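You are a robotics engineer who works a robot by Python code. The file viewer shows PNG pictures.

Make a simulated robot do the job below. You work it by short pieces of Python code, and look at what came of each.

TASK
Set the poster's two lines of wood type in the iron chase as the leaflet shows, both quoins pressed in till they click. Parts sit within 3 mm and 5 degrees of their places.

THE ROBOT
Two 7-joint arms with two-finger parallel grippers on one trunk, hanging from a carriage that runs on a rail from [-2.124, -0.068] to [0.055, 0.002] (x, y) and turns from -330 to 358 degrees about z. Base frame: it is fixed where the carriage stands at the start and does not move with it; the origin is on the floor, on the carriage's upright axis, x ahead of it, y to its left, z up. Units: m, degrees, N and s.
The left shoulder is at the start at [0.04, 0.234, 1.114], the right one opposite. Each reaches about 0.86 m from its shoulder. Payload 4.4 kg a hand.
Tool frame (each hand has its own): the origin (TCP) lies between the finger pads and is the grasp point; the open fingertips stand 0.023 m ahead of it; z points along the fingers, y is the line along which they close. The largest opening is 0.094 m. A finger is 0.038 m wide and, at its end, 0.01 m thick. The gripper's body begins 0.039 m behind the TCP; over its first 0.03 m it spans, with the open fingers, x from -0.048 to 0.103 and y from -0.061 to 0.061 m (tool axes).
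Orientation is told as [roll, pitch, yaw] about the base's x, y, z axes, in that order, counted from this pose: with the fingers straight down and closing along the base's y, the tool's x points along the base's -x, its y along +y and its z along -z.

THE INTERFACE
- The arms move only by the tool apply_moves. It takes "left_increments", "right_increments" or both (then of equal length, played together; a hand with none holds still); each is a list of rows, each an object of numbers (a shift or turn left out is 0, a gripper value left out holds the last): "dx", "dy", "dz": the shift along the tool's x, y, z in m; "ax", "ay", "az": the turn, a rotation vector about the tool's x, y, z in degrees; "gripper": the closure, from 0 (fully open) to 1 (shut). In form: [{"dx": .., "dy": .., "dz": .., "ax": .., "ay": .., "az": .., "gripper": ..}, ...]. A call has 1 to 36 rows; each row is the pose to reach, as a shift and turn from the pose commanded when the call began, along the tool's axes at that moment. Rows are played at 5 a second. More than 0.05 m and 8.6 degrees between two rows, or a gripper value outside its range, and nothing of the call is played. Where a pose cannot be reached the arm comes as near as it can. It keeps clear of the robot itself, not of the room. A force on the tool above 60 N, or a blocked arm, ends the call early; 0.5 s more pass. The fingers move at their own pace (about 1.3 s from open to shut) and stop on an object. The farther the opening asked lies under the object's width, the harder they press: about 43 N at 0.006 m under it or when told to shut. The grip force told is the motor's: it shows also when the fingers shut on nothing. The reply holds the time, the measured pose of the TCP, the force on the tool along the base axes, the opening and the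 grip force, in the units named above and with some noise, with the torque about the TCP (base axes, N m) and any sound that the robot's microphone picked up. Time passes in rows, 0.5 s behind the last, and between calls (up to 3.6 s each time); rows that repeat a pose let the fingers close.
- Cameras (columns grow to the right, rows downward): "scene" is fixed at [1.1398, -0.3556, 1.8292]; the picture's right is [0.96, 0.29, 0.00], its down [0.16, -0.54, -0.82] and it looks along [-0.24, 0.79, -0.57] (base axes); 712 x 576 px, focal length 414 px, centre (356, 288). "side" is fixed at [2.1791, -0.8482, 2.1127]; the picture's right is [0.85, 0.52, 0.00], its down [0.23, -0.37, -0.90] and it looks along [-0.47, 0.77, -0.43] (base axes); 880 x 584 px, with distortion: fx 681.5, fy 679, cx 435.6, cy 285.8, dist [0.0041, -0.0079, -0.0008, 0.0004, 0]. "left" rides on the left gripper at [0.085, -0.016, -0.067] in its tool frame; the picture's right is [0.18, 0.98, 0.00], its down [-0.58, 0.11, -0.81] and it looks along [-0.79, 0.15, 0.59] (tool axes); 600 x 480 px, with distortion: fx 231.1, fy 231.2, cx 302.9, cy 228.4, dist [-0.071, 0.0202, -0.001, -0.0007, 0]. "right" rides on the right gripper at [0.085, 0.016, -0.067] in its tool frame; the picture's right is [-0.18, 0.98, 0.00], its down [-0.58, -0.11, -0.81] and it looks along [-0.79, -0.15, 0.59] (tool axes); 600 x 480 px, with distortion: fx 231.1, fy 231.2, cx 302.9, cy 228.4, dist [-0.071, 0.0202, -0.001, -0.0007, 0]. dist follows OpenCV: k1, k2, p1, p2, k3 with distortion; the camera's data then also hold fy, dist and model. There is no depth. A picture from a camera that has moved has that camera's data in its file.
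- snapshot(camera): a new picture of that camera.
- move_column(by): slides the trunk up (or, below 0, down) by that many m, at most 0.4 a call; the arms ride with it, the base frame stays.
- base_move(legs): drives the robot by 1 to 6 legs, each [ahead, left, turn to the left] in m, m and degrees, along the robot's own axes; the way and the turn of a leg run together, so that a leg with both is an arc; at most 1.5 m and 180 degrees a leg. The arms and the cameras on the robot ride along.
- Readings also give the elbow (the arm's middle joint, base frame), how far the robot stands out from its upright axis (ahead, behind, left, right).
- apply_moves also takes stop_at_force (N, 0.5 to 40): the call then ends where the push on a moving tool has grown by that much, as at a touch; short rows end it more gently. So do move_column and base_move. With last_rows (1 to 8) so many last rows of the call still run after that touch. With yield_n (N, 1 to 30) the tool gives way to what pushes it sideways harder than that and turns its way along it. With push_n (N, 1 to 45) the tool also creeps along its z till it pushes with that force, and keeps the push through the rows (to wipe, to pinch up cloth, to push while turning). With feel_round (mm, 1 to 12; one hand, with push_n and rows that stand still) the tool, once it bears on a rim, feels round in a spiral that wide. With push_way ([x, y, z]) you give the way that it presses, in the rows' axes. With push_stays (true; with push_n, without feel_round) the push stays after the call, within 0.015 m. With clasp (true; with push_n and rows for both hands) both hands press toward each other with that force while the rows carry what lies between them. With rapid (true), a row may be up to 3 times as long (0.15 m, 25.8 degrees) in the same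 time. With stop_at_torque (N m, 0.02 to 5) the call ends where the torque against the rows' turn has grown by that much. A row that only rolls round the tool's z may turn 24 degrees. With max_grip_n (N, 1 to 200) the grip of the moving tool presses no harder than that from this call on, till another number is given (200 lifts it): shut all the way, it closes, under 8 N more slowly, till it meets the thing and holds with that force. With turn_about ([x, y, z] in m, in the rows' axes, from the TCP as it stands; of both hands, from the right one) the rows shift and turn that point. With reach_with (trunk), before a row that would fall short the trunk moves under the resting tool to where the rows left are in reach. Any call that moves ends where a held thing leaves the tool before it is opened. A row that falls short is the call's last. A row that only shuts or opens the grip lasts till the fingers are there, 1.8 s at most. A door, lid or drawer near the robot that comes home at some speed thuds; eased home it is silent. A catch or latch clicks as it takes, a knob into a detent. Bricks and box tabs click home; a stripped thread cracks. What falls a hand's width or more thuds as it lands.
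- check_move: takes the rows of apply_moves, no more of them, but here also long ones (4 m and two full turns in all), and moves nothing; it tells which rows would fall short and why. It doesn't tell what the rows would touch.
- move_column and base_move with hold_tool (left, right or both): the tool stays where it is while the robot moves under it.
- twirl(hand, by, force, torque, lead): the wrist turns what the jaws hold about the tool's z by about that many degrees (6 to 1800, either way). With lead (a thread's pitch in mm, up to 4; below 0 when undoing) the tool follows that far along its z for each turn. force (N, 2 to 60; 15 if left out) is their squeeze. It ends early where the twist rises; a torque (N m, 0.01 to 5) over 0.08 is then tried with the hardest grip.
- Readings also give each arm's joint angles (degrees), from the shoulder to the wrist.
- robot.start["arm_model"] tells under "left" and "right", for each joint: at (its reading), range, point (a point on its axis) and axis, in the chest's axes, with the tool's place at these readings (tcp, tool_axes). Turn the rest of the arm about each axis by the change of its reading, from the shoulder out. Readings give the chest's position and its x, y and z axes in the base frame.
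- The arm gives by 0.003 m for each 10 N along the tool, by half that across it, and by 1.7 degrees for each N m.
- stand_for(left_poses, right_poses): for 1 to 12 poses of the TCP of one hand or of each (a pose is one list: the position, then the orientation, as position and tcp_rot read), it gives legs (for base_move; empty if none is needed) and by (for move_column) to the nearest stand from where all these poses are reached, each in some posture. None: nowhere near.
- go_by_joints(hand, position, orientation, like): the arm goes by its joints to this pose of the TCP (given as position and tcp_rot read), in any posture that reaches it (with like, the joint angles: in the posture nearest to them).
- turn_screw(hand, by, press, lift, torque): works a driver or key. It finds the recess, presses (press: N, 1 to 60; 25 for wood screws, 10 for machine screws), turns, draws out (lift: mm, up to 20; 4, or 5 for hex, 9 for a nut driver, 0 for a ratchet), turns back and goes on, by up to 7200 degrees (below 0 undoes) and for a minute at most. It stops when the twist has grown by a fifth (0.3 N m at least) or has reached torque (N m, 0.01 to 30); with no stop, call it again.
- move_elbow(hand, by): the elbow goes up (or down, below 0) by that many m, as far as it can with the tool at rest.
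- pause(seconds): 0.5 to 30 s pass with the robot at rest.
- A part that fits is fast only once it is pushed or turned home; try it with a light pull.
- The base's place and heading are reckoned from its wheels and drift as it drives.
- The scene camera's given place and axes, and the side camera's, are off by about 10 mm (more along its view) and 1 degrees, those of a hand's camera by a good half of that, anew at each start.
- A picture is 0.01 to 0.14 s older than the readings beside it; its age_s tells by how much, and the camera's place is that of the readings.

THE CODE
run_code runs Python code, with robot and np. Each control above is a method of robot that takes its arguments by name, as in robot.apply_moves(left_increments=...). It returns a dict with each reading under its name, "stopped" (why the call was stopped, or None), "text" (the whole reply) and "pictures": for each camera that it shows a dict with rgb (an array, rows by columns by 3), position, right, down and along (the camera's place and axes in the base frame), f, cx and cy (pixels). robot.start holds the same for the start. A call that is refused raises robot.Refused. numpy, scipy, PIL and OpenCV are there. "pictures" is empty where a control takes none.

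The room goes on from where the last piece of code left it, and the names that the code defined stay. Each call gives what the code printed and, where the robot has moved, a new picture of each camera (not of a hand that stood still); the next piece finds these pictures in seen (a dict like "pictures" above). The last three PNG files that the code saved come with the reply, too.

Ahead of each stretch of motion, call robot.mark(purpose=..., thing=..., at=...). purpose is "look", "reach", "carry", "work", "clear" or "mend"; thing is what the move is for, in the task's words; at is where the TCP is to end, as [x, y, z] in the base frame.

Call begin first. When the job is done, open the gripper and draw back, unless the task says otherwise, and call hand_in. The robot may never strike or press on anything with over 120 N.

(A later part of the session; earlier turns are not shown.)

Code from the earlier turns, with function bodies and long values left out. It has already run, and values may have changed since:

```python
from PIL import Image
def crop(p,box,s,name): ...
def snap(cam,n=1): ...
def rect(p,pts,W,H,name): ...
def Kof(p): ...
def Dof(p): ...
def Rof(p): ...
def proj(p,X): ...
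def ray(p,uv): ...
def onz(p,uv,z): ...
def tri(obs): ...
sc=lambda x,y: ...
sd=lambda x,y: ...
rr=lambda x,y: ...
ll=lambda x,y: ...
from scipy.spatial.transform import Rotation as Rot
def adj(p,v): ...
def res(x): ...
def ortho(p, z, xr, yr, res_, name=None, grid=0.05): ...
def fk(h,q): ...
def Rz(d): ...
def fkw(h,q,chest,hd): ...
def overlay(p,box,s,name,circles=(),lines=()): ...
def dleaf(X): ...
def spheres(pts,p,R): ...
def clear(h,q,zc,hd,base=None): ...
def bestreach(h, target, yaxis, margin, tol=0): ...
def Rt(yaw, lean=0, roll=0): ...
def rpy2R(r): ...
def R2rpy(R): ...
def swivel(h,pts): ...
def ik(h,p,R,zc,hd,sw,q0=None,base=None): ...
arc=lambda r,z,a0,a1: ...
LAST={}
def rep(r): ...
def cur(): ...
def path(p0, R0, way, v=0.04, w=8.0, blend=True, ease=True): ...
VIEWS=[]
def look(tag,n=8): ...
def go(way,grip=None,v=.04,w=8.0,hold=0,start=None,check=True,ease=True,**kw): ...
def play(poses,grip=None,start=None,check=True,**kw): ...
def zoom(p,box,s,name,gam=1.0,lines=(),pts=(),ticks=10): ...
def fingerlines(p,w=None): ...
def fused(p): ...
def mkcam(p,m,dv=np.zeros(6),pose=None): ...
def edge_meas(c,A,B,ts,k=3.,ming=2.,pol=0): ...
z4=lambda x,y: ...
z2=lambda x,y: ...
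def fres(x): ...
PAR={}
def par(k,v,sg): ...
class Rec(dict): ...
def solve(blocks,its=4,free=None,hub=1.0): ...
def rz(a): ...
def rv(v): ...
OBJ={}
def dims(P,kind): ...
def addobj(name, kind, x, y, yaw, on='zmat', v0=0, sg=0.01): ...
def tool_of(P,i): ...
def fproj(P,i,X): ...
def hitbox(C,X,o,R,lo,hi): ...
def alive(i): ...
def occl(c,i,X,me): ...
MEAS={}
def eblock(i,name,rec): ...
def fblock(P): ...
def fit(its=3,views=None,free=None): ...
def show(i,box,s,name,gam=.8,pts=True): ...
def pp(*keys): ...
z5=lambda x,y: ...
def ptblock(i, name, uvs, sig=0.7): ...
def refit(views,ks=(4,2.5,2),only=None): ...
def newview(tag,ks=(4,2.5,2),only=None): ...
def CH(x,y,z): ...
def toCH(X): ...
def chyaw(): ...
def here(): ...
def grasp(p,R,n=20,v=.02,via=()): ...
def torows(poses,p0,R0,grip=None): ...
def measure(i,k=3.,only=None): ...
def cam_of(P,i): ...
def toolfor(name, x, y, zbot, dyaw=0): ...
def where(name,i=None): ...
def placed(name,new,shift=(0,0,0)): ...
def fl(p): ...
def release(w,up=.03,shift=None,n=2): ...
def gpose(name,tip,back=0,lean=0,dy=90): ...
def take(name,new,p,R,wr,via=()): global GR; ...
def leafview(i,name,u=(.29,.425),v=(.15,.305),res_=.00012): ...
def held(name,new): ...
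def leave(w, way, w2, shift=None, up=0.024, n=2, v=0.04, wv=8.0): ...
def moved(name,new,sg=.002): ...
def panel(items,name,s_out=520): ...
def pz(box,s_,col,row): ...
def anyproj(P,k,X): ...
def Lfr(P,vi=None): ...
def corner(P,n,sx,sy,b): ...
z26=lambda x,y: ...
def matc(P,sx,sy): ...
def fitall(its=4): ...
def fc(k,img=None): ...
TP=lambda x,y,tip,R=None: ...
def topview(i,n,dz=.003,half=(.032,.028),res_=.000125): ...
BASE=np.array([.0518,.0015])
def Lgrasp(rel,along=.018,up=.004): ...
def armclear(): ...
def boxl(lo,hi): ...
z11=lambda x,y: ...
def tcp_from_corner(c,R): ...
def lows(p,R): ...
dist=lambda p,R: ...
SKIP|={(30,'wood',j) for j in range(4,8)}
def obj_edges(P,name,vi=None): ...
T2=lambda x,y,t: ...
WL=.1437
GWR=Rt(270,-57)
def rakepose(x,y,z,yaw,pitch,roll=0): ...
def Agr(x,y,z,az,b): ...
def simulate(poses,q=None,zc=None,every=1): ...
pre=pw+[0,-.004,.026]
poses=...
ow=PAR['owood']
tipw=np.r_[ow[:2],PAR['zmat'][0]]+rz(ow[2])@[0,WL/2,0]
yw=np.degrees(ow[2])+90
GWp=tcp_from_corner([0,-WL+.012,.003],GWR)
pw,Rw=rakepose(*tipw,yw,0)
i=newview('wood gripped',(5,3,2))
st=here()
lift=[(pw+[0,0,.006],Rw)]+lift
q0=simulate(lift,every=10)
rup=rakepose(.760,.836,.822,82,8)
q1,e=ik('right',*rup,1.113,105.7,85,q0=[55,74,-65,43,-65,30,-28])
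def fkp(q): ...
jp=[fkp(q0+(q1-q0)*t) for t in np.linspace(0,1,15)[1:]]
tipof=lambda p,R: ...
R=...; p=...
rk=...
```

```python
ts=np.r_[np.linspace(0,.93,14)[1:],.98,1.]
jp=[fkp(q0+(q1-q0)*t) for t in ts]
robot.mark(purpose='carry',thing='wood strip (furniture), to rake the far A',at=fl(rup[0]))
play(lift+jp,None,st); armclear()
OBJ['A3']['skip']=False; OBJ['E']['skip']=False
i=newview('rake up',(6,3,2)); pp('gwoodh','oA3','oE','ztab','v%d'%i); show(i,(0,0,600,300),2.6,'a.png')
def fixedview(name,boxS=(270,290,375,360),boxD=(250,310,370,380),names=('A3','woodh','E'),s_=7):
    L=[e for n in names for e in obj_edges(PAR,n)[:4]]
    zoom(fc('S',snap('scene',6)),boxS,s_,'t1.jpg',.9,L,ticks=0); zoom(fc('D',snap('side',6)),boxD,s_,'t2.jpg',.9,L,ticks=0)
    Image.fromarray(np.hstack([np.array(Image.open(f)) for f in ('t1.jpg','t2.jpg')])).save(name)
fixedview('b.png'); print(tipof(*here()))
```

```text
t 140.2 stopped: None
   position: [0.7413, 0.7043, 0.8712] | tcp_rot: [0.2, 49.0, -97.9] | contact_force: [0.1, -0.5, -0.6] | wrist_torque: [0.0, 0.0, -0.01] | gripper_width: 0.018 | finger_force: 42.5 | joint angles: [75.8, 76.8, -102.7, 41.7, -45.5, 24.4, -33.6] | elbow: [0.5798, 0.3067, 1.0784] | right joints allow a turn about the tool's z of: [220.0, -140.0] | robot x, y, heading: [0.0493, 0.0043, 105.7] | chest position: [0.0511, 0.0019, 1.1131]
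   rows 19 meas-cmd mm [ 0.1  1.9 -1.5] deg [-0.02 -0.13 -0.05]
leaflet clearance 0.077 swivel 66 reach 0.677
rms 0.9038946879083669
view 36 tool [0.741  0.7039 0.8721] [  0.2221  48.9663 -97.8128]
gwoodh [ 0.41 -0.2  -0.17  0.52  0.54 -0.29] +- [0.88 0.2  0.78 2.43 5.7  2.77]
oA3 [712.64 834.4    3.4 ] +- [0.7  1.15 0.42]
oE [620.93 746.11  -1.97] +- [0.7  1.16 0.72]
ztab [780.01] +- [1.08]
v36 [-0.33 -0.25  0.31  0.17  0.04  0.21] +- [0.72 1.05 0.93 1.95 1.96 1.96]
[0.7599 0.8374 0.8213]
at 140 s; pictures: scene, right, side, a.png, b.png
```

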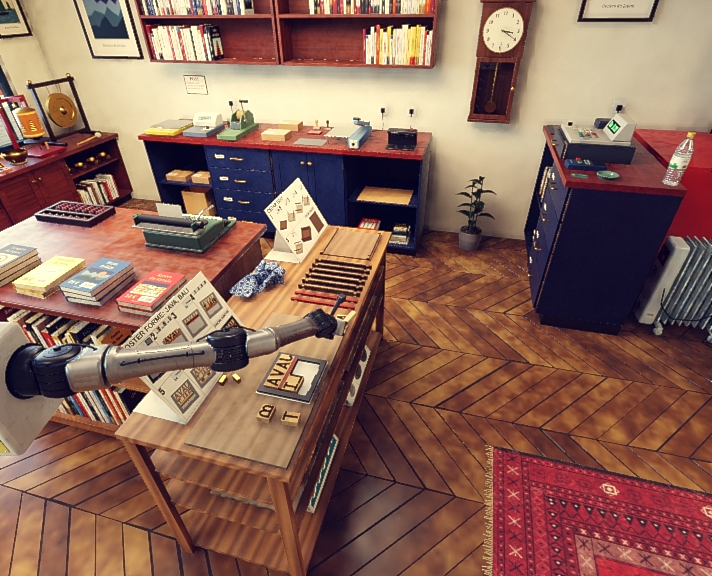

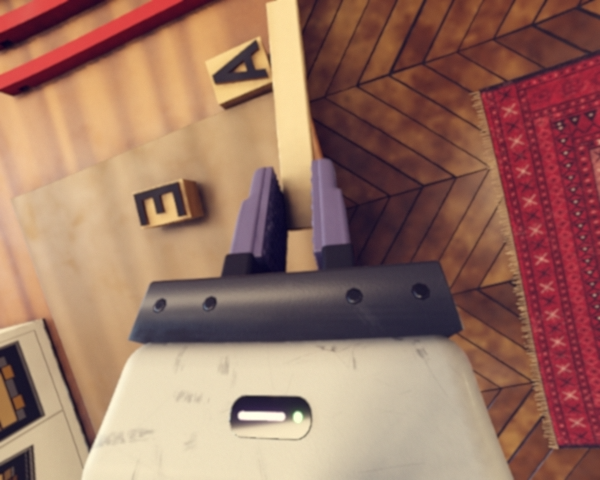

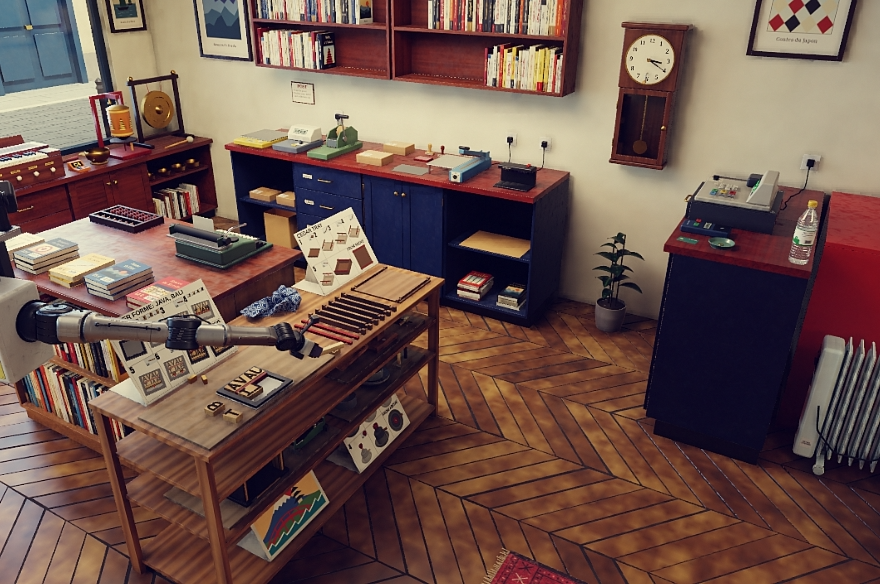

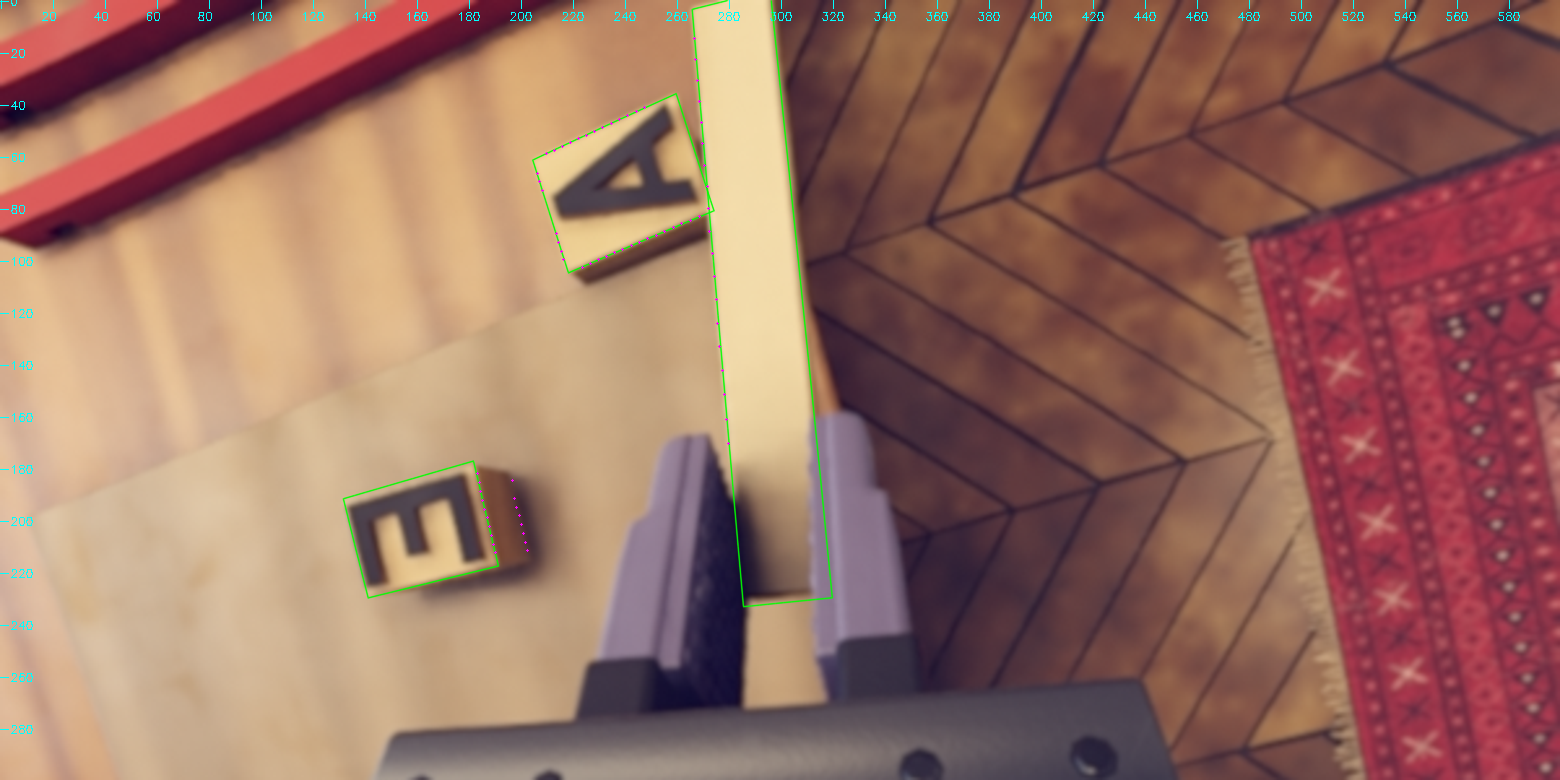

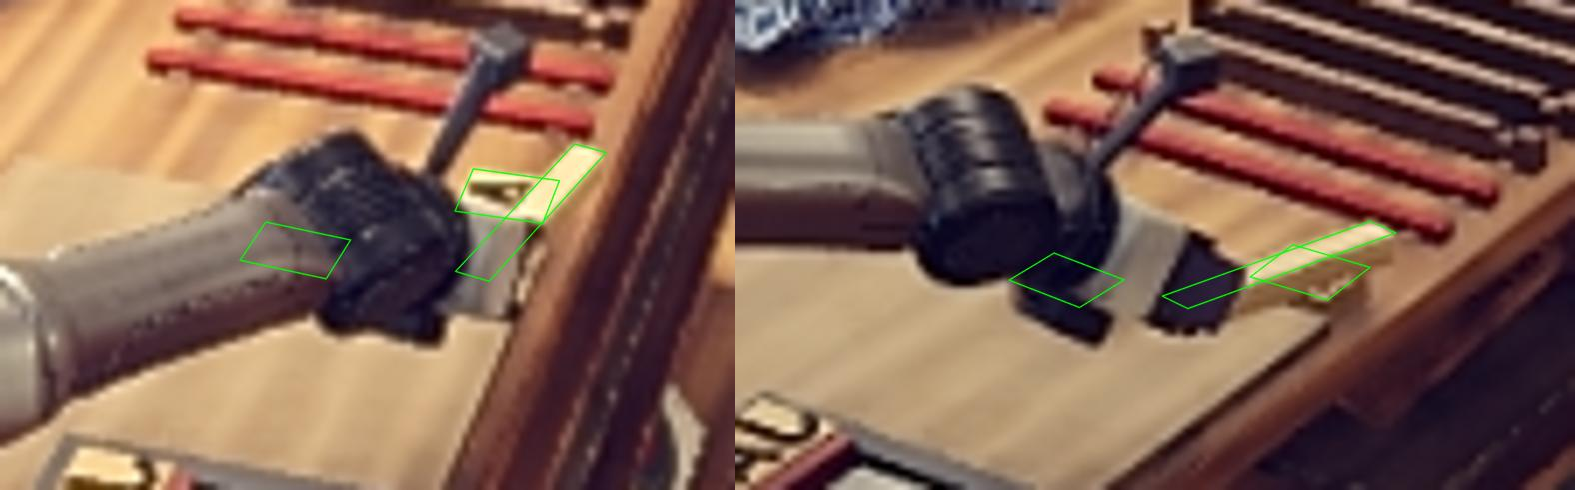

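```python
def rakepath(W,step=.005):
    W=np.array(W,float); out=[]
    for a_,b_ in zip(W[:-1],W[1:]):
        n=int(np.ceil(max(np.linalg.norm(rakepose(*a_)[0]-rakepose(*b_)[0]),np.linalg.norm(a_[:3]-b_[:3]))/step))
        out+=[rakepose(*(a_+(b_-a_)*t)) for t in np.linspace(0,1,n+1)[1:]]
    return out
W=[(.7599,.8374,.8213,82.2,8),(.759,.841,.797,83.5,8.5),(.755,.842,.7895,84,9),(.735,.844,.7885,86,11),(.710,.846,.787,88,16),(.680,.848,.786,90,22)]
print([dist(*rakepose(*w)) for w in W]); poses=rakepath(W,.006)
robot.mark(purpose='work',thing='rake the far wood type A within reach',at=fl(rakepose(.555,.848,.786,94,23)[0]))
play(poses,None,here(),stop_at_force=3); armclear()
OBJ['A3']['v1']=len(VIEWS)-1; addobj('A3b','A',.645,.835,0,on='ztab',v0=len(VIEWS))
i=newview('rake 1',(8,4,2)); pp('gwoodh','oA3b','oE','v%d'%i); show(i,(0,0,600,300),2.6,'a.png'); fixedview('b.png',names=('A3b','woodh','E')); print(tipof(*here()))
```

```text
[0.6767, 0.6878, 0.6894, 0.6855, 0.6838, 0.6838]
t 145.1 stopped: None
   position: [0.6784, 0.7289, 0.8692] | tcp_rot: [0.1, 34.7, -90.0] | contact_force: [0.2, -0.3, 0.3] | wrist_torque: [-0.06, 0.0, -0.03] | gripper_width: 0.018 | finger_force: 43.2 | joint angles: [85.7, 69.1, -113.5, 37.3, -51.6, 40.3, -28.9] | elbow: [0.55, 0.3505, 1.0885] | right joints allow a turn about the tool's z of: [210.0, -140.0] | robot x, y, heading: [0.0493, 0.0043, 105.7] | chest position: [0.0509, 0.002, 1.1129]
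   rows 22 meas-cmd mm [-1.6 -0.5  1.3] deg [-0.3  -0.08 -0.06]
leaflet clearance 0.070 swivel 64 reach 0.683
rms 0.9071851185180745
view 37 tool [0.678  0.7291 0.8692] [  0.097   34.8328 -89.8646]
gwoodh [ 0.48 -0.23 -0.2   0.21  0.2  -0.08] +- [0.88 0.2  0.77 2.34 5.65 2.74]
oA3b [643.55 836.35   0.57] +- [0.86 1.01 0.45]
oE [621.19 745.8   -2.05] +- [0.64 0.9  0.67]
v37 [-1.17  0.34 -0.01  0.28  0.38  0.03] +- [0.84 0.91 0.9  1.95 1.98 1.99]
[0.678  0.8475 0.787 ]
at 145 s; pictures: scene, right, side, a.png, b.png
```

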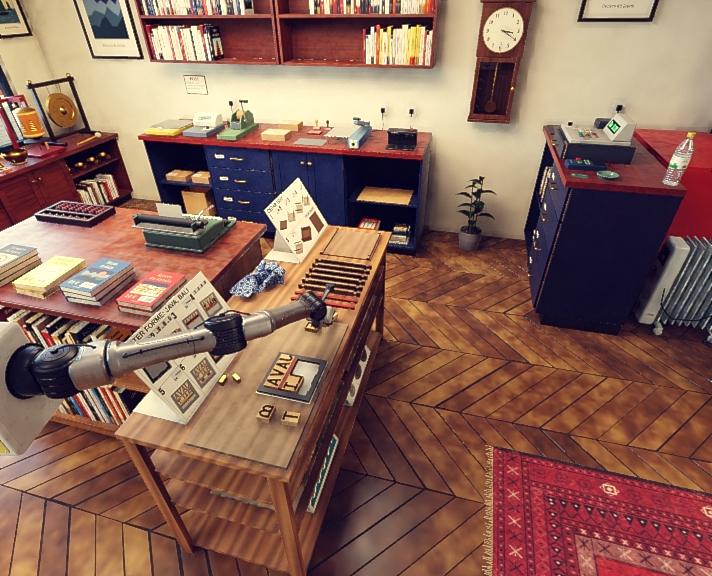

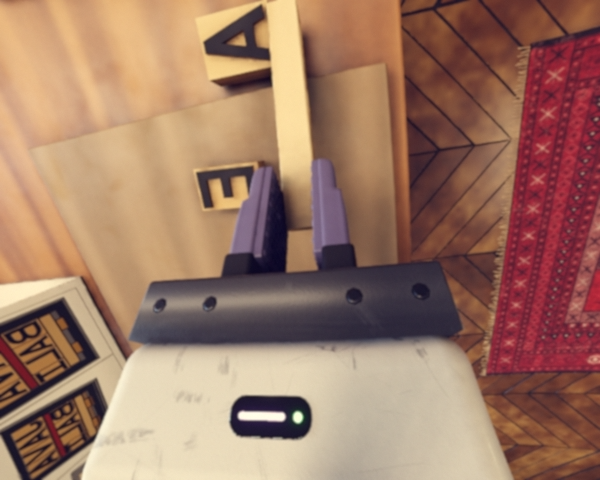

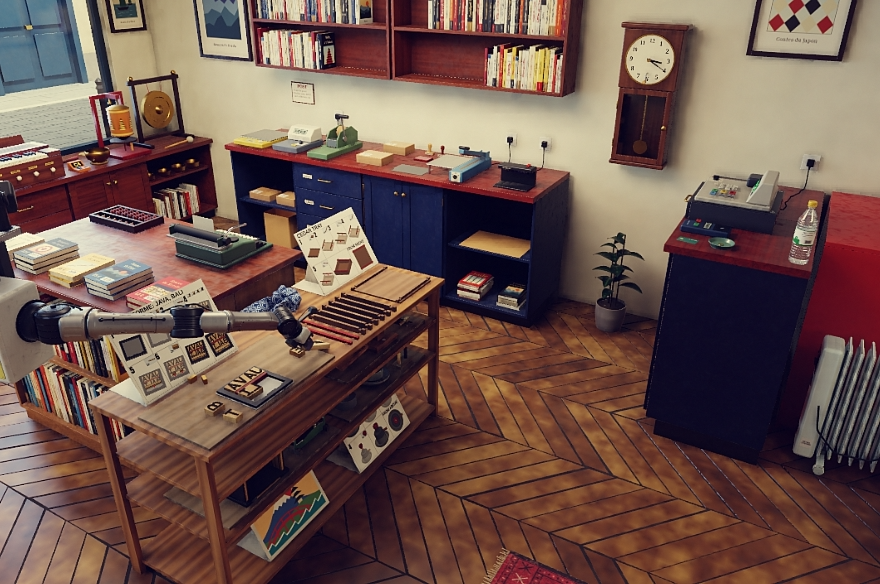

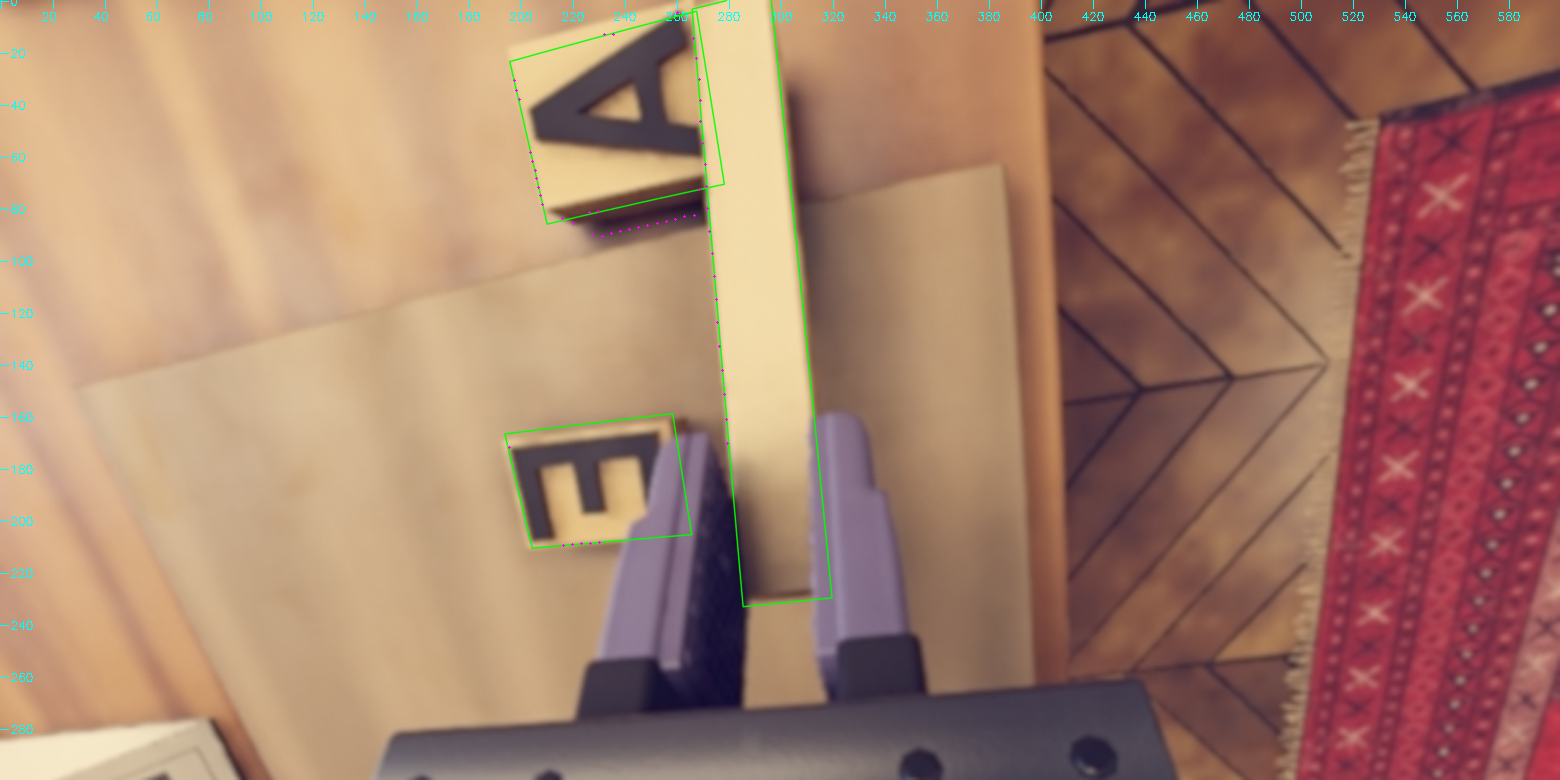

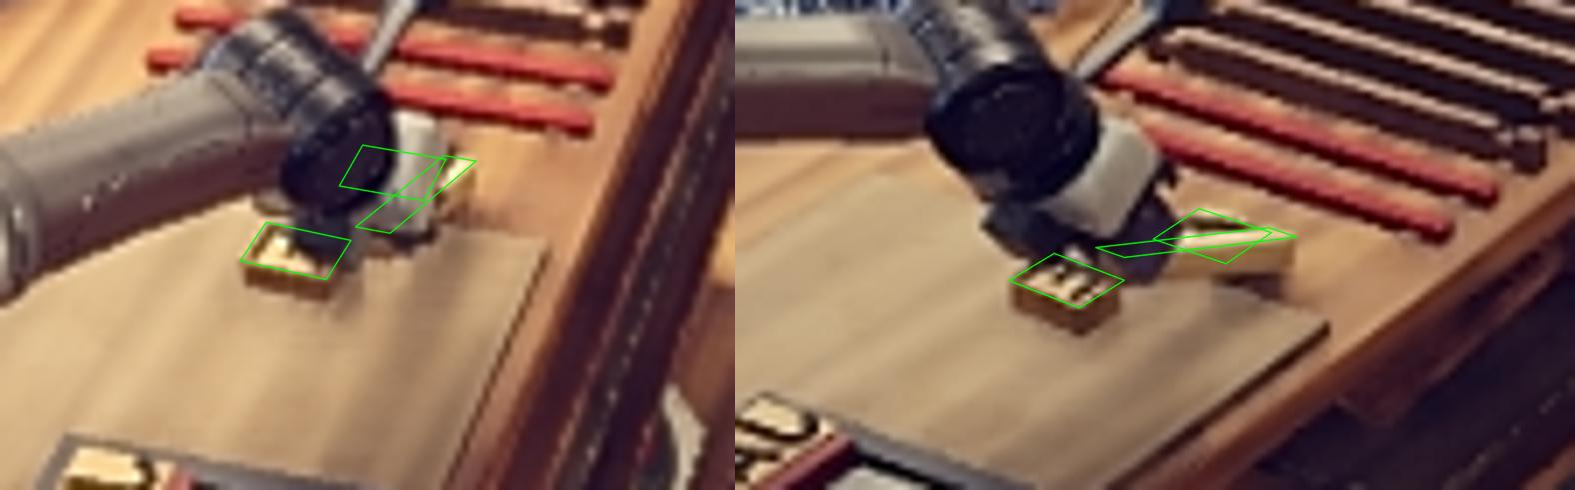

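```python
MEAS.pop((37,'A3b'),None)
W=[(.678,.8475,.787,90.1,22.2),(.660,.852,.7858,96,22.5),(.585,.846,.786,97,22.5),(.555,.845,.786,92,22)]
print([dist(*rakepose(*w)) for w in W]); poses=rakepath(W,.006)
play(poses,None,here(),stop_at_force=3); armclear()
OBJ['A3b']['v1']=len(VIEWS)-1; addobj('A3c','A',.519,.831,2,on='ztab',v0=len(VIEWS)); SKIP|={(len(VIEWS),'A3c',j) for j in range(4,8)}
i=newview('rake 2',(8,4,2)); pp('gwoodh','oA3c','oE','v%d'%i); show(i,(0,0,600,300),2.6,'a.png'); fixedview('b.png',names=('A3c','woodh','E')); print(tipof(*here()))
```

```text
[0.6828, 0.6902, 0.6451, 0.6174]
t 150.8 stopped: None
   position: [0.561, 0.7263, 0.8669] | tcp_rot: [-0.2, 34.9, -88.2] | contact_force: [0.2, 0.8, -0.4] | wrist_torque: [-0.05, -0.03, -0.01] | gripper_width: 0.018 | finger_force: 42.7 | joint angles: [98.7, 73.1, -123.8, 67.1, -81.9, 32.9, 7.9] | elbow: [0.5664, 0.33, 1.1177] | right joints allow a turn about the tool's z of: [170.0, -180.0] | robot x, y, heading: [0.0493, 0.0043, 105.7] | chest position: [0.0522, 0.0012, 1.1122]
   rows 24 meas-cmd mm [ 1.9 -0.2 -1. ] deg [-0.11  0.16 -0.09]
leaflet clearance 0.076 swivel 67 reach 0.618
rms 0.8993095284994743
view 38 tool [0.56   0.7272 0.8672] [ -0.0976  35.0141 -88.199 ]
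gwoodh [ 0.5  -0.24 -0.21  0.08  0.05  0.01] +- [0.88 0.19 0.77 2.28 5.62 2.72]
oA3c [521.39 833.98   1.97] +- [0.83 0.82 0.33]
oE [621.52 745.17  -1.95] +- [0.55 0.71 0.33]
v38 [-0.72  0.44  0.37  0.34  0.24  0.1 ] +- [0.68 0.71 0.83 1.94 1.97 1.97]
[0.556  0.8457 0.7854]
at 151 s; pictures: scene, right, side, a.png, b.png
```

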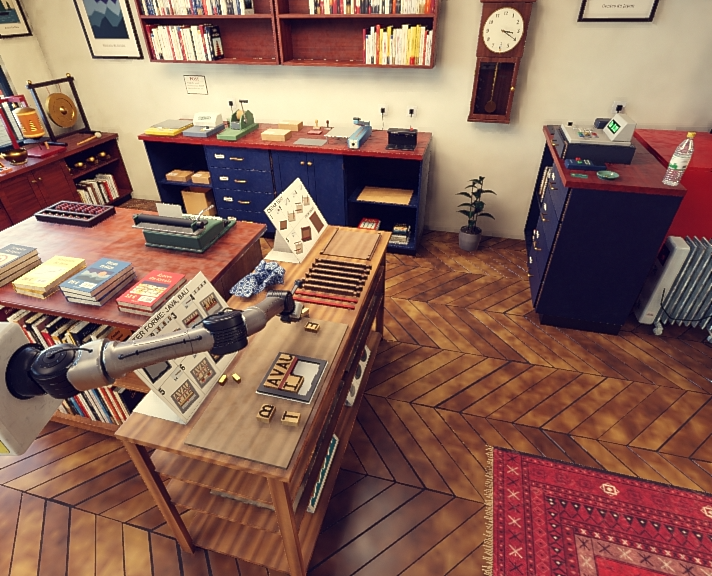

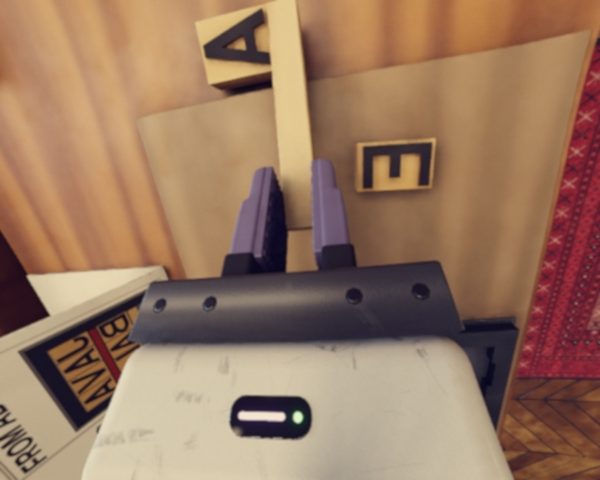

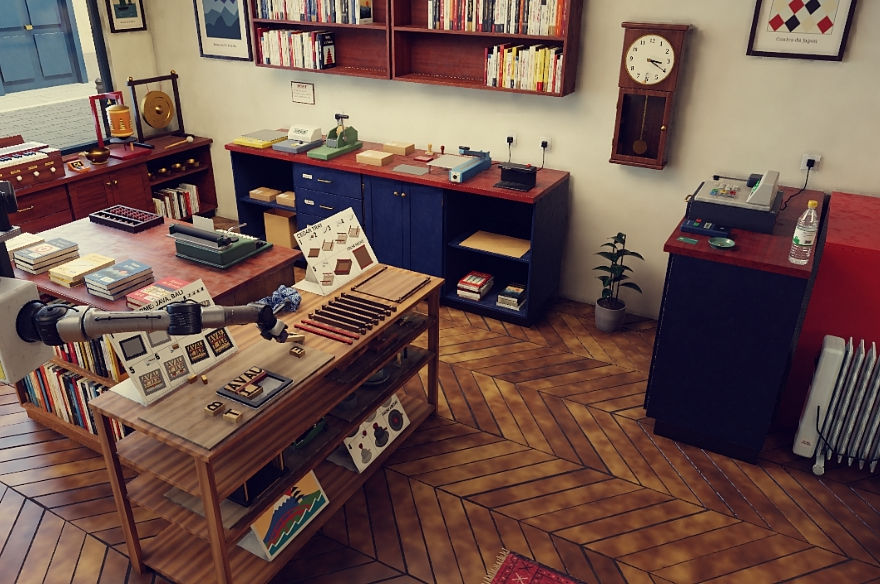

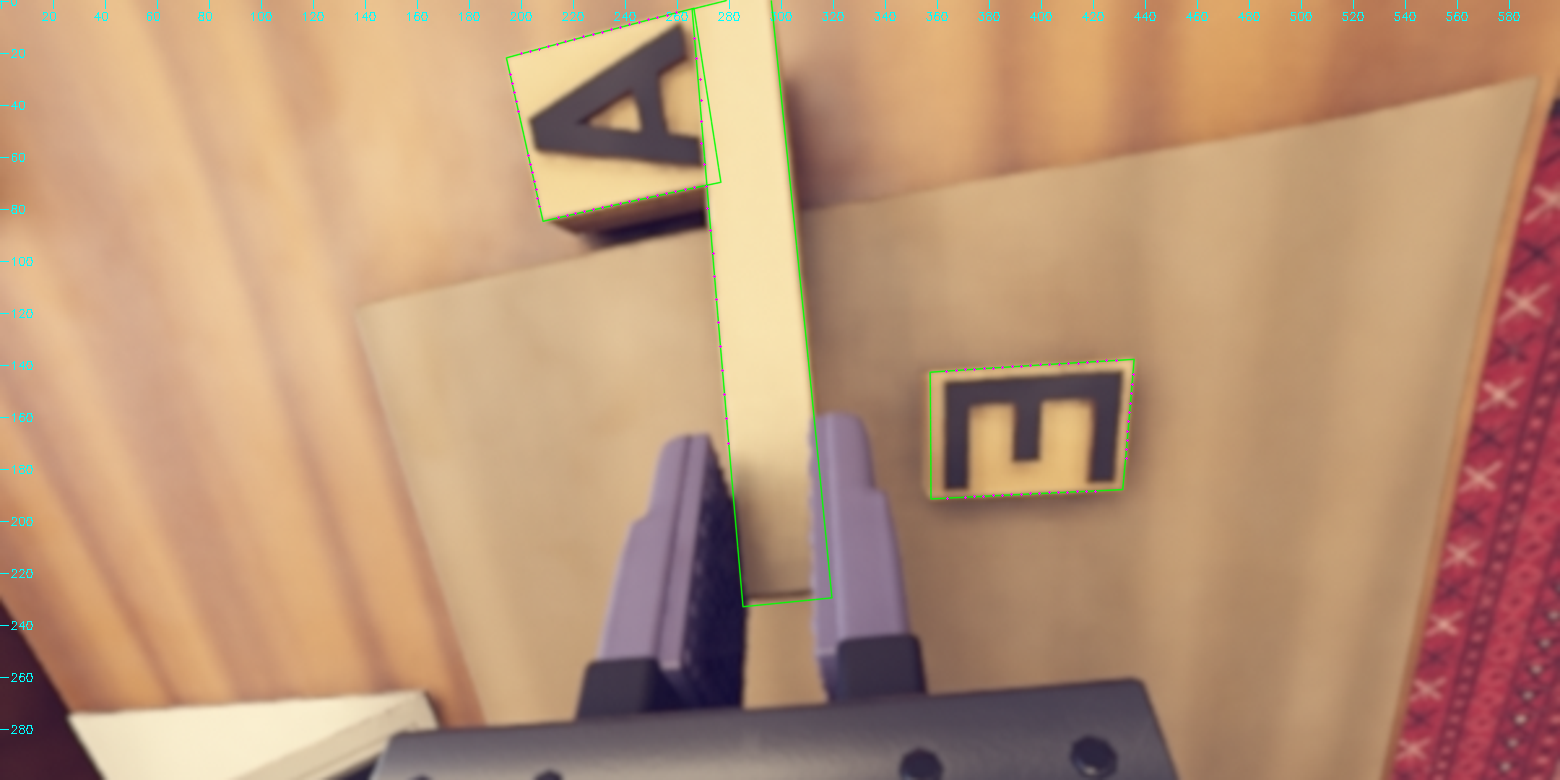

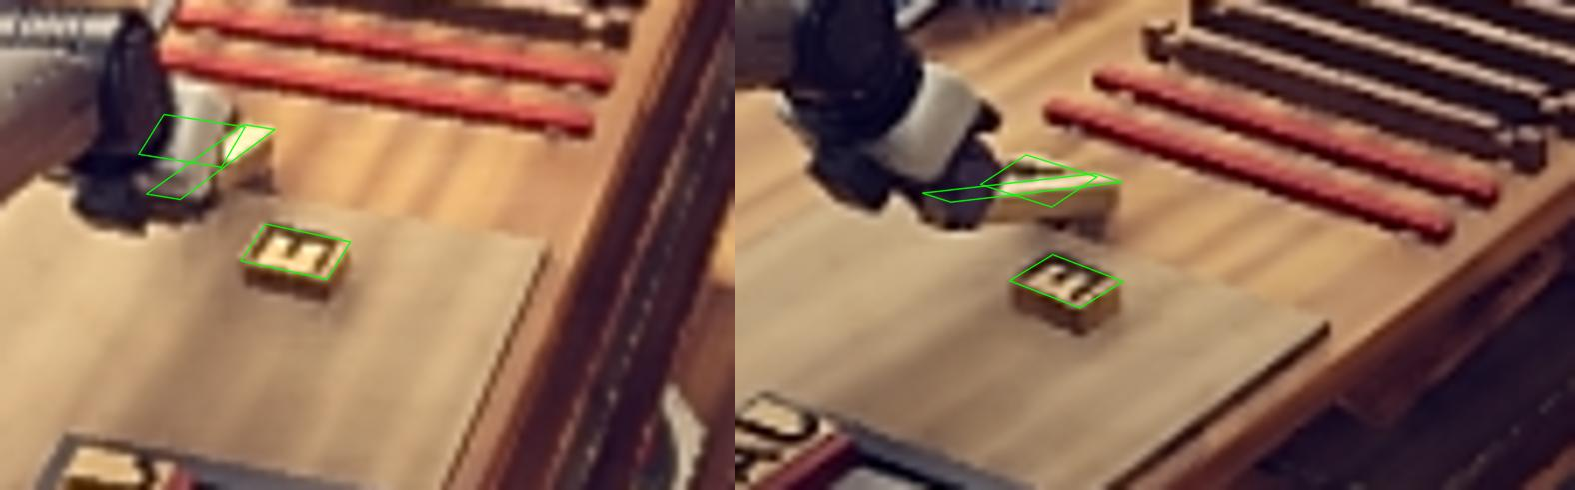

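```python
zm=PAR['zmat'][0]; st=here(); oa=PAR['oA3c']
pA,RA=Agr(*(np.r_[oa[:2],PAR['ztab'][0]+.0065]+rz(oa[2])@[0,-.007,0]),np.degrees(oa[2])+90,45); print(dist(pA,RA),lows(pA,RA))
def setdown(x,y,yw_):
    return [rakepose(.560,.843,.790,92,22)]+path(*rakepose(.560,.843,.790,92,22),[rakepose(.561,.828,.808,93,17),rakepose(x+.002,y+.006,zm+.012,yw_,2),rakepose(x,y,zm+.0008,yw_,0)],v=.018,w=4)
for x,y,yw_ in [(.545,.745,92),(.525,.745,104),(.515,.74,112)]:
    po=setdown(x,y,yw_); nxt=path(*po[-1],[(po[-1][0]+[0,0,.03],po[-1][1]),(pA+[0,-.012,.035],RA)],v=.03)
    print(yw_); simulate(po+nxt,every=2); print(robot.check_move(right_increments=torows(po+nxt+[(pA,RA)],*st))['text'])
```

```text
0.6841 finger 0.7859 camera 0.9202 block 0.8092
92
0 [ 100   74 -124   68  -82   34    7] 0.6174 leaf 0.077 finger 0.8421 camera 0.9719 block 0.8763
2 [ 102   80 -124   76  -91   29   13] 0.5906 leaf 0.082 finger 0.8485 camera 0.9813 block 0.8770
4 [ 102   86 -126   85 -108   23   27] 0.559 leaf 0.084 finger 0.8354 camera 0.9698 block 0.8583
6 [ 100   91 -126   93 -131   19   48] 0.5306 leaf 0.086 finger 0.8225 camera 0.9574 block 0.8397
8 [ 103   95 -132   98 -161   17   76] 0.5074 leaf 0.087 finger 0.8085 camera 0.9427 block 0.8200
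10 [ 108   95 -140   98 -177   17   91] 0.5068 leaf 0.086 finger 0.7950 camera 0.9287 block 0.8045
12 [ 101   95 -128   99 -158   18   72] 0.5044 leaf 0.087 finger 0.8247 camera 0.9586 block 0.8350
14 [ 100   85 -129   89 -142   16   63] 0.5463 leaf 0.083 finger 0.8235 camera 0.9581 block 0.8377
16 [ 104   73 -138   76 -119   12   49] 0.5924 leaf 0.077 finger 0.8224 camera 0.9572 block 0.8403
18 [  97   62 -135   59  -70   13    7] 0.6417 leaf 0.064 finger 0.8213 camera 0.9559 block 0.8430
20 [  90   58 -125   48  -62   20   -4] 0.6649 leaf 0.055 finger 0.8209 camera 0.9552 block 0.8442
every row is in reach
104
0 [ 100   74 -124   68  -82   34    7] 0.6174 leaf 0.077 finger 0.8421 camera 0.9719 block 0.8763
2 [ 102   80 -124   76  -90   29   12] 0.5917 leaf 0.082 finger 0.8488 camera 0.9815 block 0.8774
4 [ 101   86 -125   83  -94   22   11] 0.5677 leaf 0.084 finger 0.8355 camera 0.9698 block 0.8585
6 [ 100   91 -126   88  -96   14    8] 0.5483 leaf 0.086 finger 0.8225 camera 0.9572 block 0.8396
8 [  98   94 -128   92  -87    5   -5] 0.5347 leaf 0.087 finger 0.8081 camera 0.9422 block 0.8195
10 [  97   94 -130   92  -88    0   -4] 0.5345 leaf 0.087 finger 0.7950 camera 0.9287 block 0.8045
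12 [  97   95 -125   93  -99    6    8] 0.5302 leaf 0.087 finger 0.8247 camera 0.9586 block 0.8350
14 [  97   85 -126   84 -103    9   20] 0.5628 leaf 0.083 finger 0.8235 camera 0.9580 block 0.8376
16 [  96   75 -126   73  -92   12   15] 0.601 leaf 0.077 finger 0.8224 camera 0.9571 block 0.8403
18 [  90   64 -121   58  -76   18    4] 0.6441 leaf 0.064 finger 0.8213 camera 0.9559 block 0.8430
20 [  86   59 -117   48  -69   22   -2] 0.6649 leaf 0.055 finger 0.8209 camera 0.9552 block 0.8442
every row is in reach
112
0 [ 100   74 -124   68  -82   34    7] 0.6174 leaf 0.077 finger 0.8421 camera 0.9719 block 0.8763
2 [ 102   80 -124   76  -90   29   11] 0.5907 leaf 0.082 finger 0.8481 camera 0.9809 block 0.8764
4 [ 100   86 -124   81  -84   21   -1] 0.5735 leaf 0.084 finger 0.8352 camera 0.9695 block 0.8581
6 [  98   90 -124   84  -64   15  -26] 0.5619 leaf 0.085 finger 0.8226 camera 0.9573 block 0.8399
8 [ 103   94 -133   86  -26   13  -70] 0.5558 leaf 0.087 finger 0.8093 camera 0.9435 block 0.8209
10 [ 113   94 -145   86   -7   12  -90] 0.5558 leaf 0.087 finger 0.7950 camera 0.9287 block 0.8045
12 [  96   94 -124   87  -32   12  -63] 0.5502 leaf 0.087 finger 0.8247 camera 0.9586 block 0.8350
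14 [  95   85 -124   81  -58   10  -29] 0.5753 leaf 0.083 finger 0.8235 camera 0.9580 block 0.8376
16 [  99   74 -132   71  -65   11  -11] 0.6073 leaf 0.077 finger 0.8224 camera 0.9571 block 0.8403
18 [  95   63 -131   57  -61   15   -6] 0.6457 leaf 0.064 finger 0.8213 camera 0.9558 block 0.8430
20 [  91   57 -129   48  -57   19   -6] 0.6649 leaf 0.055 finger 0.8209 camera 0.9552 block 0.8442
every row is in reach
at 151 s; pictures: scene, side
```

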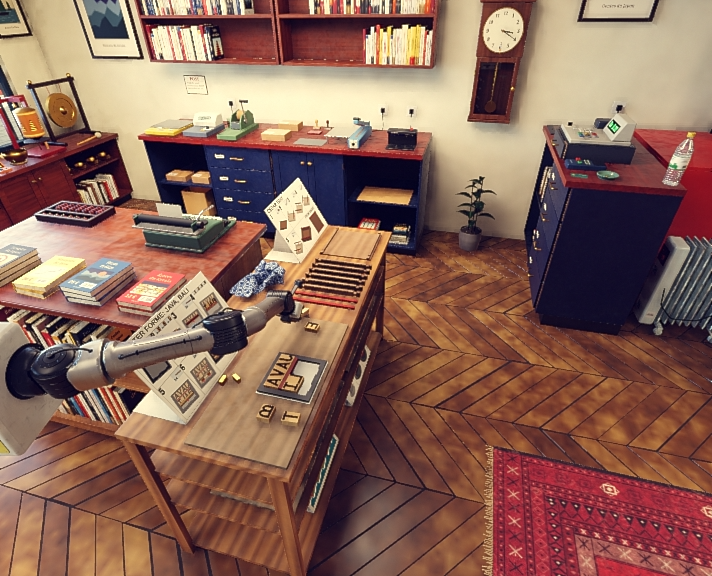

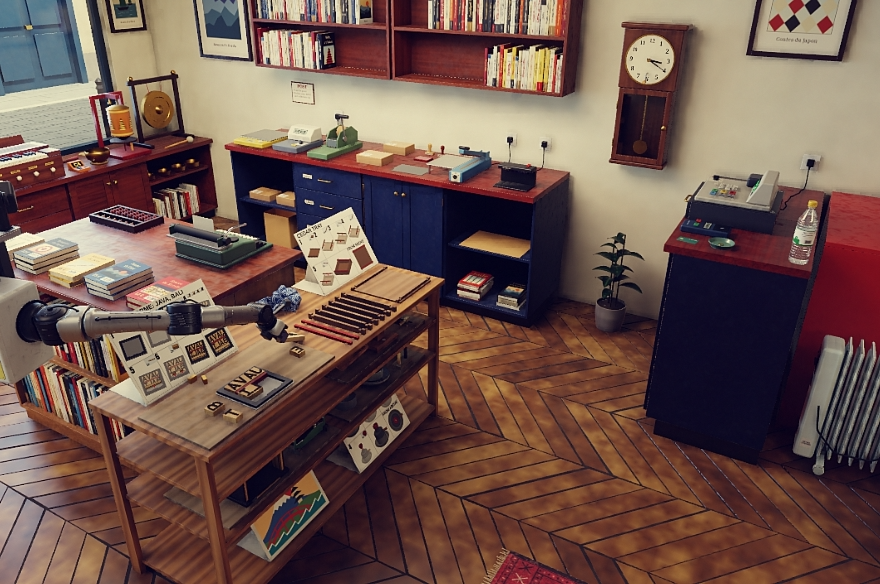

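```python
def setdown(x,y,yw_):
    return [rakepose(.561,.844,.791,92,22)]+path(*rakepose(.561,.844,.791,92,22),[rakepose(.560,.836,.816,93,18),rakepose(x+.02,y+.010,zm+.024,yw_-3,5),rakepose(x+.002,y+.002,zm+.010,yw_,1),rakepose(x,y,zm+.0008,yw_,0)],v=.018,w=4)
for x,y,yw_ in [(.458,.775,104),(.452,.775,108)]:
    po=setdown(x,y,yw_); nxt=path(*po[-1],[(po[-1][0]+[0,0,.03],po[-1][1]),(pA+[0,-.012,.035],RA)],v=.03)
    print(yw_,'block at',po[-1][0]+po[-1][1]@[-.048,0,-.039]); simulate(po+nxt,every=2); print(robot.check_move(right_increments=torows(po+nxt+[(pA,RA)],*st))['text'])
print(np.array([tipof(*x) for x in po]))
```

```text
104 block at [0.5063 0.5814 0.8045]
0 [  99   74 -123   67  -82   34    7] 0.6186 leaf 0.077 finger 0.8431 camera 0.9729 block 0.8773
2 [ 103   79 -124   74  -89   31   10] 0.5966 leaf 0.081 finger 0.8585 camera 0.9909 block 0.8879
4 [ 103   83 -125   83  -99   25   19] 0.5663 leaf 0.083 finger 0.8478 camera 0.9818 block 0.8722
6 [ 102   86 -125   90 -113   20   30] 0.5386 leaf 0.084 finger 0.8374 camera 0.9721 block 0.8566
8 [  98   88 -125   95 -136   14   50] 0.5188 leaf 0.067 finger 0.8226 camera 0.9572 block 0.8365
10 [  86   87 -118   95 -177    9   89] 0.519 leaf 0.048 finger 0.7989 camera 0.9327 block 0.8088
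12 [  89   88 -120   97 -170   10   82] 0.5142 leaf 0.052 finger 0.8090 camera 0.9426 block 0.8184
14 [  98   83 -126   90 -138   11   55] 0.5407 leaf 0.065 finger 0.8240 camera 0.9583 block 0.8366
16 [ 105   71 -140   77 -113    8   42] 0.589 leaf 0.072 finger 0.8226 camera 0.9574 block 0.8397
18 [  96   62 -133   59  -70   14    4] 0.6407 leaf 0.064 finger 0.8214 camera 0.9560 block 0.8428
20 [  90   58 -125   48  -62   20   -4] 0.6649 leaf 0.055 finger 0.8209 camera 0.9552 block 0.8442
every row is in reach
108 block at [0.5136 0.5853 0.8045]
0 [  99   74 -123   67  -82   34    7] 0.6186 leaf 0.077 finger 0.8431 camera 0.9729 block 0.8773
2 [ 103   79 -124   75  -89   31   10] 0.5947 leaf 0.081 finger 0.8577 camera 0.9902 block 0.8867
4 [ 102   84 -124   84  -96   24   14] 0.5643 leaf 0.083 finger 0.8456 camera 0.9798 block 0.8689
6 [ 101   87 -125   91 -106   16   20] 0.5376 leaf 0.084 finger 0.8338 camera 0.9686 block 0.8512
8 [  93   87 -124   93 -132    5   43] 0.5285 leaf 0.064 finger 0.8099 camera 0.9440 block 0.8212
10 [  66   87  -99   93 -173    4   82] 0.5299 leaf 0.053 finger 0.7950 camera 0.9287 block 0.8045
12 [  94   88 -123   93 -127    7   38] 0.5274 leaf 0.069 finger 0.8247 camera 0.9586 block 0.8351
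14 [  98   78 -128   82 -109    9   29] 0.57 leaf 0.073 finger 0.8233 camera 0.9579 block 0.8381
16 [  97   68 -129   68  -84   12   12] 0.6169 leaf 0.072 finger 0.8220 camera 0.9567 block 0.8412
18 [  89   60 -121   51  -69   20    0] 0.6584 leaf 0.059 finger 0.8210 camera 0.9554 block 0.8438
19 [  87   59 -119   48  -67   21   -2] 0.6649 leaf 0.055 finger 0.8209 camera 0.9552 block 0.8442
every row is in reach
[[0.561  0.844  0.791 ]
 [0.5606 0.8407 0.8014]
 [0.5546 0.8332 0.8159]
 [0.5371 0.8239 0.8155]
 [0.5195 0.8141 0.8153]
 [0.5019 0.8038 0.8152]
 [0.4843 0.7929 0.8152]
 [0.4684 0.7835 0.8125]
 [0.4566 0.7782 0.8033]
 [0.4527 0.7757 0.7954]
 [0.452  0.775  0.792 ]]
at 151 s; pictures: scene, side
```

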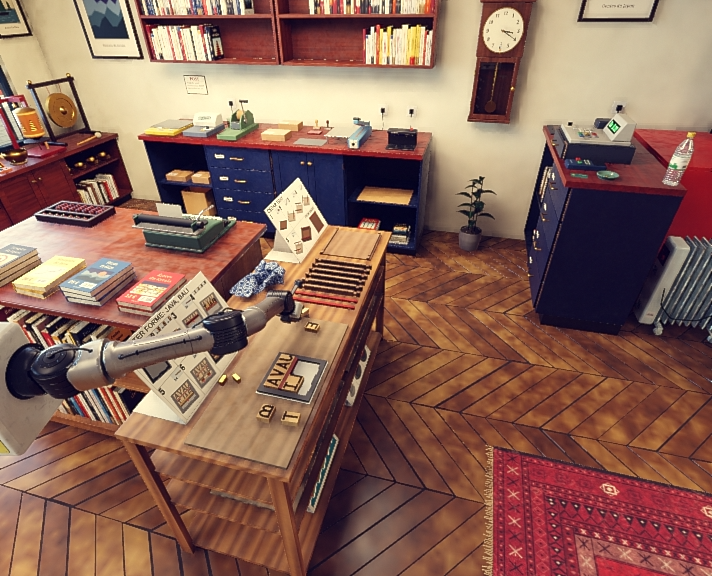

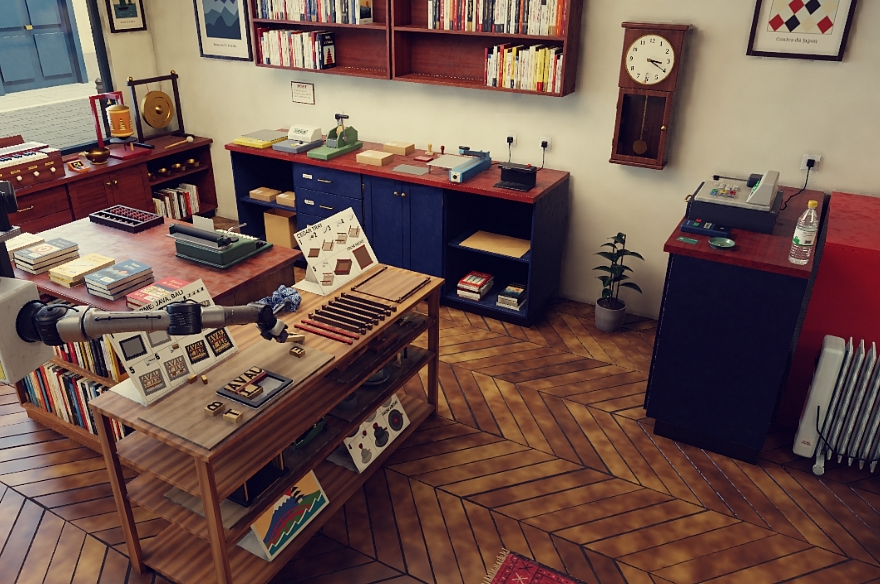

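```python
x,y,yw_=.449,.775,110
po=[rakepose(.561,.844,.791,92,22)]+path(*rakepose(.561,.844,.791,92,22),[rakepose(.560,.836,.816,93,18),rakepose(x+.02,y+.010,zm+.024,yw_-3,5),rakepose(x+.002,y+.002,zm+.010,yw_,2),rakepose(x,y,zm+.001,yw_,1)],v=.018,w=4)
simulate(po,every=2)
robot.mark(purpose='carry',thing='wood strip (furniture), back to the mat',at=fl(po[-1][0]))
play(po,None,st); armclear()
i=newview('wood down',(5,3,2)); print(tipof(*here()),lows(*here())); show(i,(0,0,600,300),2.6,'a.png')
```

```text
0 [  99   74 -123   67  -82   34    7] 0.6186 leaf 0.077 finger 0.8431 camera 0.9729 block 0.8773
2 [ 103   79 -124   75  -88   31   10] 0.5956 leaf 0.081 finger 0.8579 camera 0.9904 block 0.8871
4 [ 102   83 -124   83  -93   24   10] 0.5672 leaf 0.083 finger 0.8459 camera 0.9801 block 0.8694
6 [ 101   87 -125   89  -98   16   10] 0.5427 leaf 0.084 finger 0.8342 camera 0.9690 block 0.8518
8 [  97   87 -128   92  -98    5    8] 0.5337 leaf 0.069 finger 0.8119 camera 0.9463 block 0.8243
10 [  82   87 -115   91 -121    2   30] 0.5348 leaf 0.059 finger 0.7975 camera 0.9315 block 0.8081
t 153.5 stopped: None
   position: [0.4975, 0.6434, 0.8279] | tcp_rot: [-0.3, 56.0, -70.0] | contact_force: [-1.1, 0.5, 0.8] | wrist_torque: [0.02, -0.01, -0.01] | gripper_width: 0.018 | finger_force: 42.7 | joint angles: [90.4, 86.7, -123.4, 91.4, -104.9, 1.1, 14.4] | elbow: [0.6124, 0.2496, 1.0946] | right joints allow a turn about the tool's z of: [160.0, -240.0] | robot x, y, heading: [0.0493, 0.0043, 105.7] | chest position: [0.0523, 0.0011, 1.1122]
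   rows 11 meas-cmd mm [0.6 0.  1.8] deg [-0.06  0.16  0.25]
leaflet clearance 0.040 swivel 64 reach 0.535
rms 0.899127828667003
view 39 tool [0.498  0.6423 0.8271] [ -0.2877  55.8875 -69.901 ]
[0.4492 0.7736 0.793 ] finger 0.7985 camera 0.9325 block 0.8093
at 153 s; pictures: scene, right, side, a.png
```

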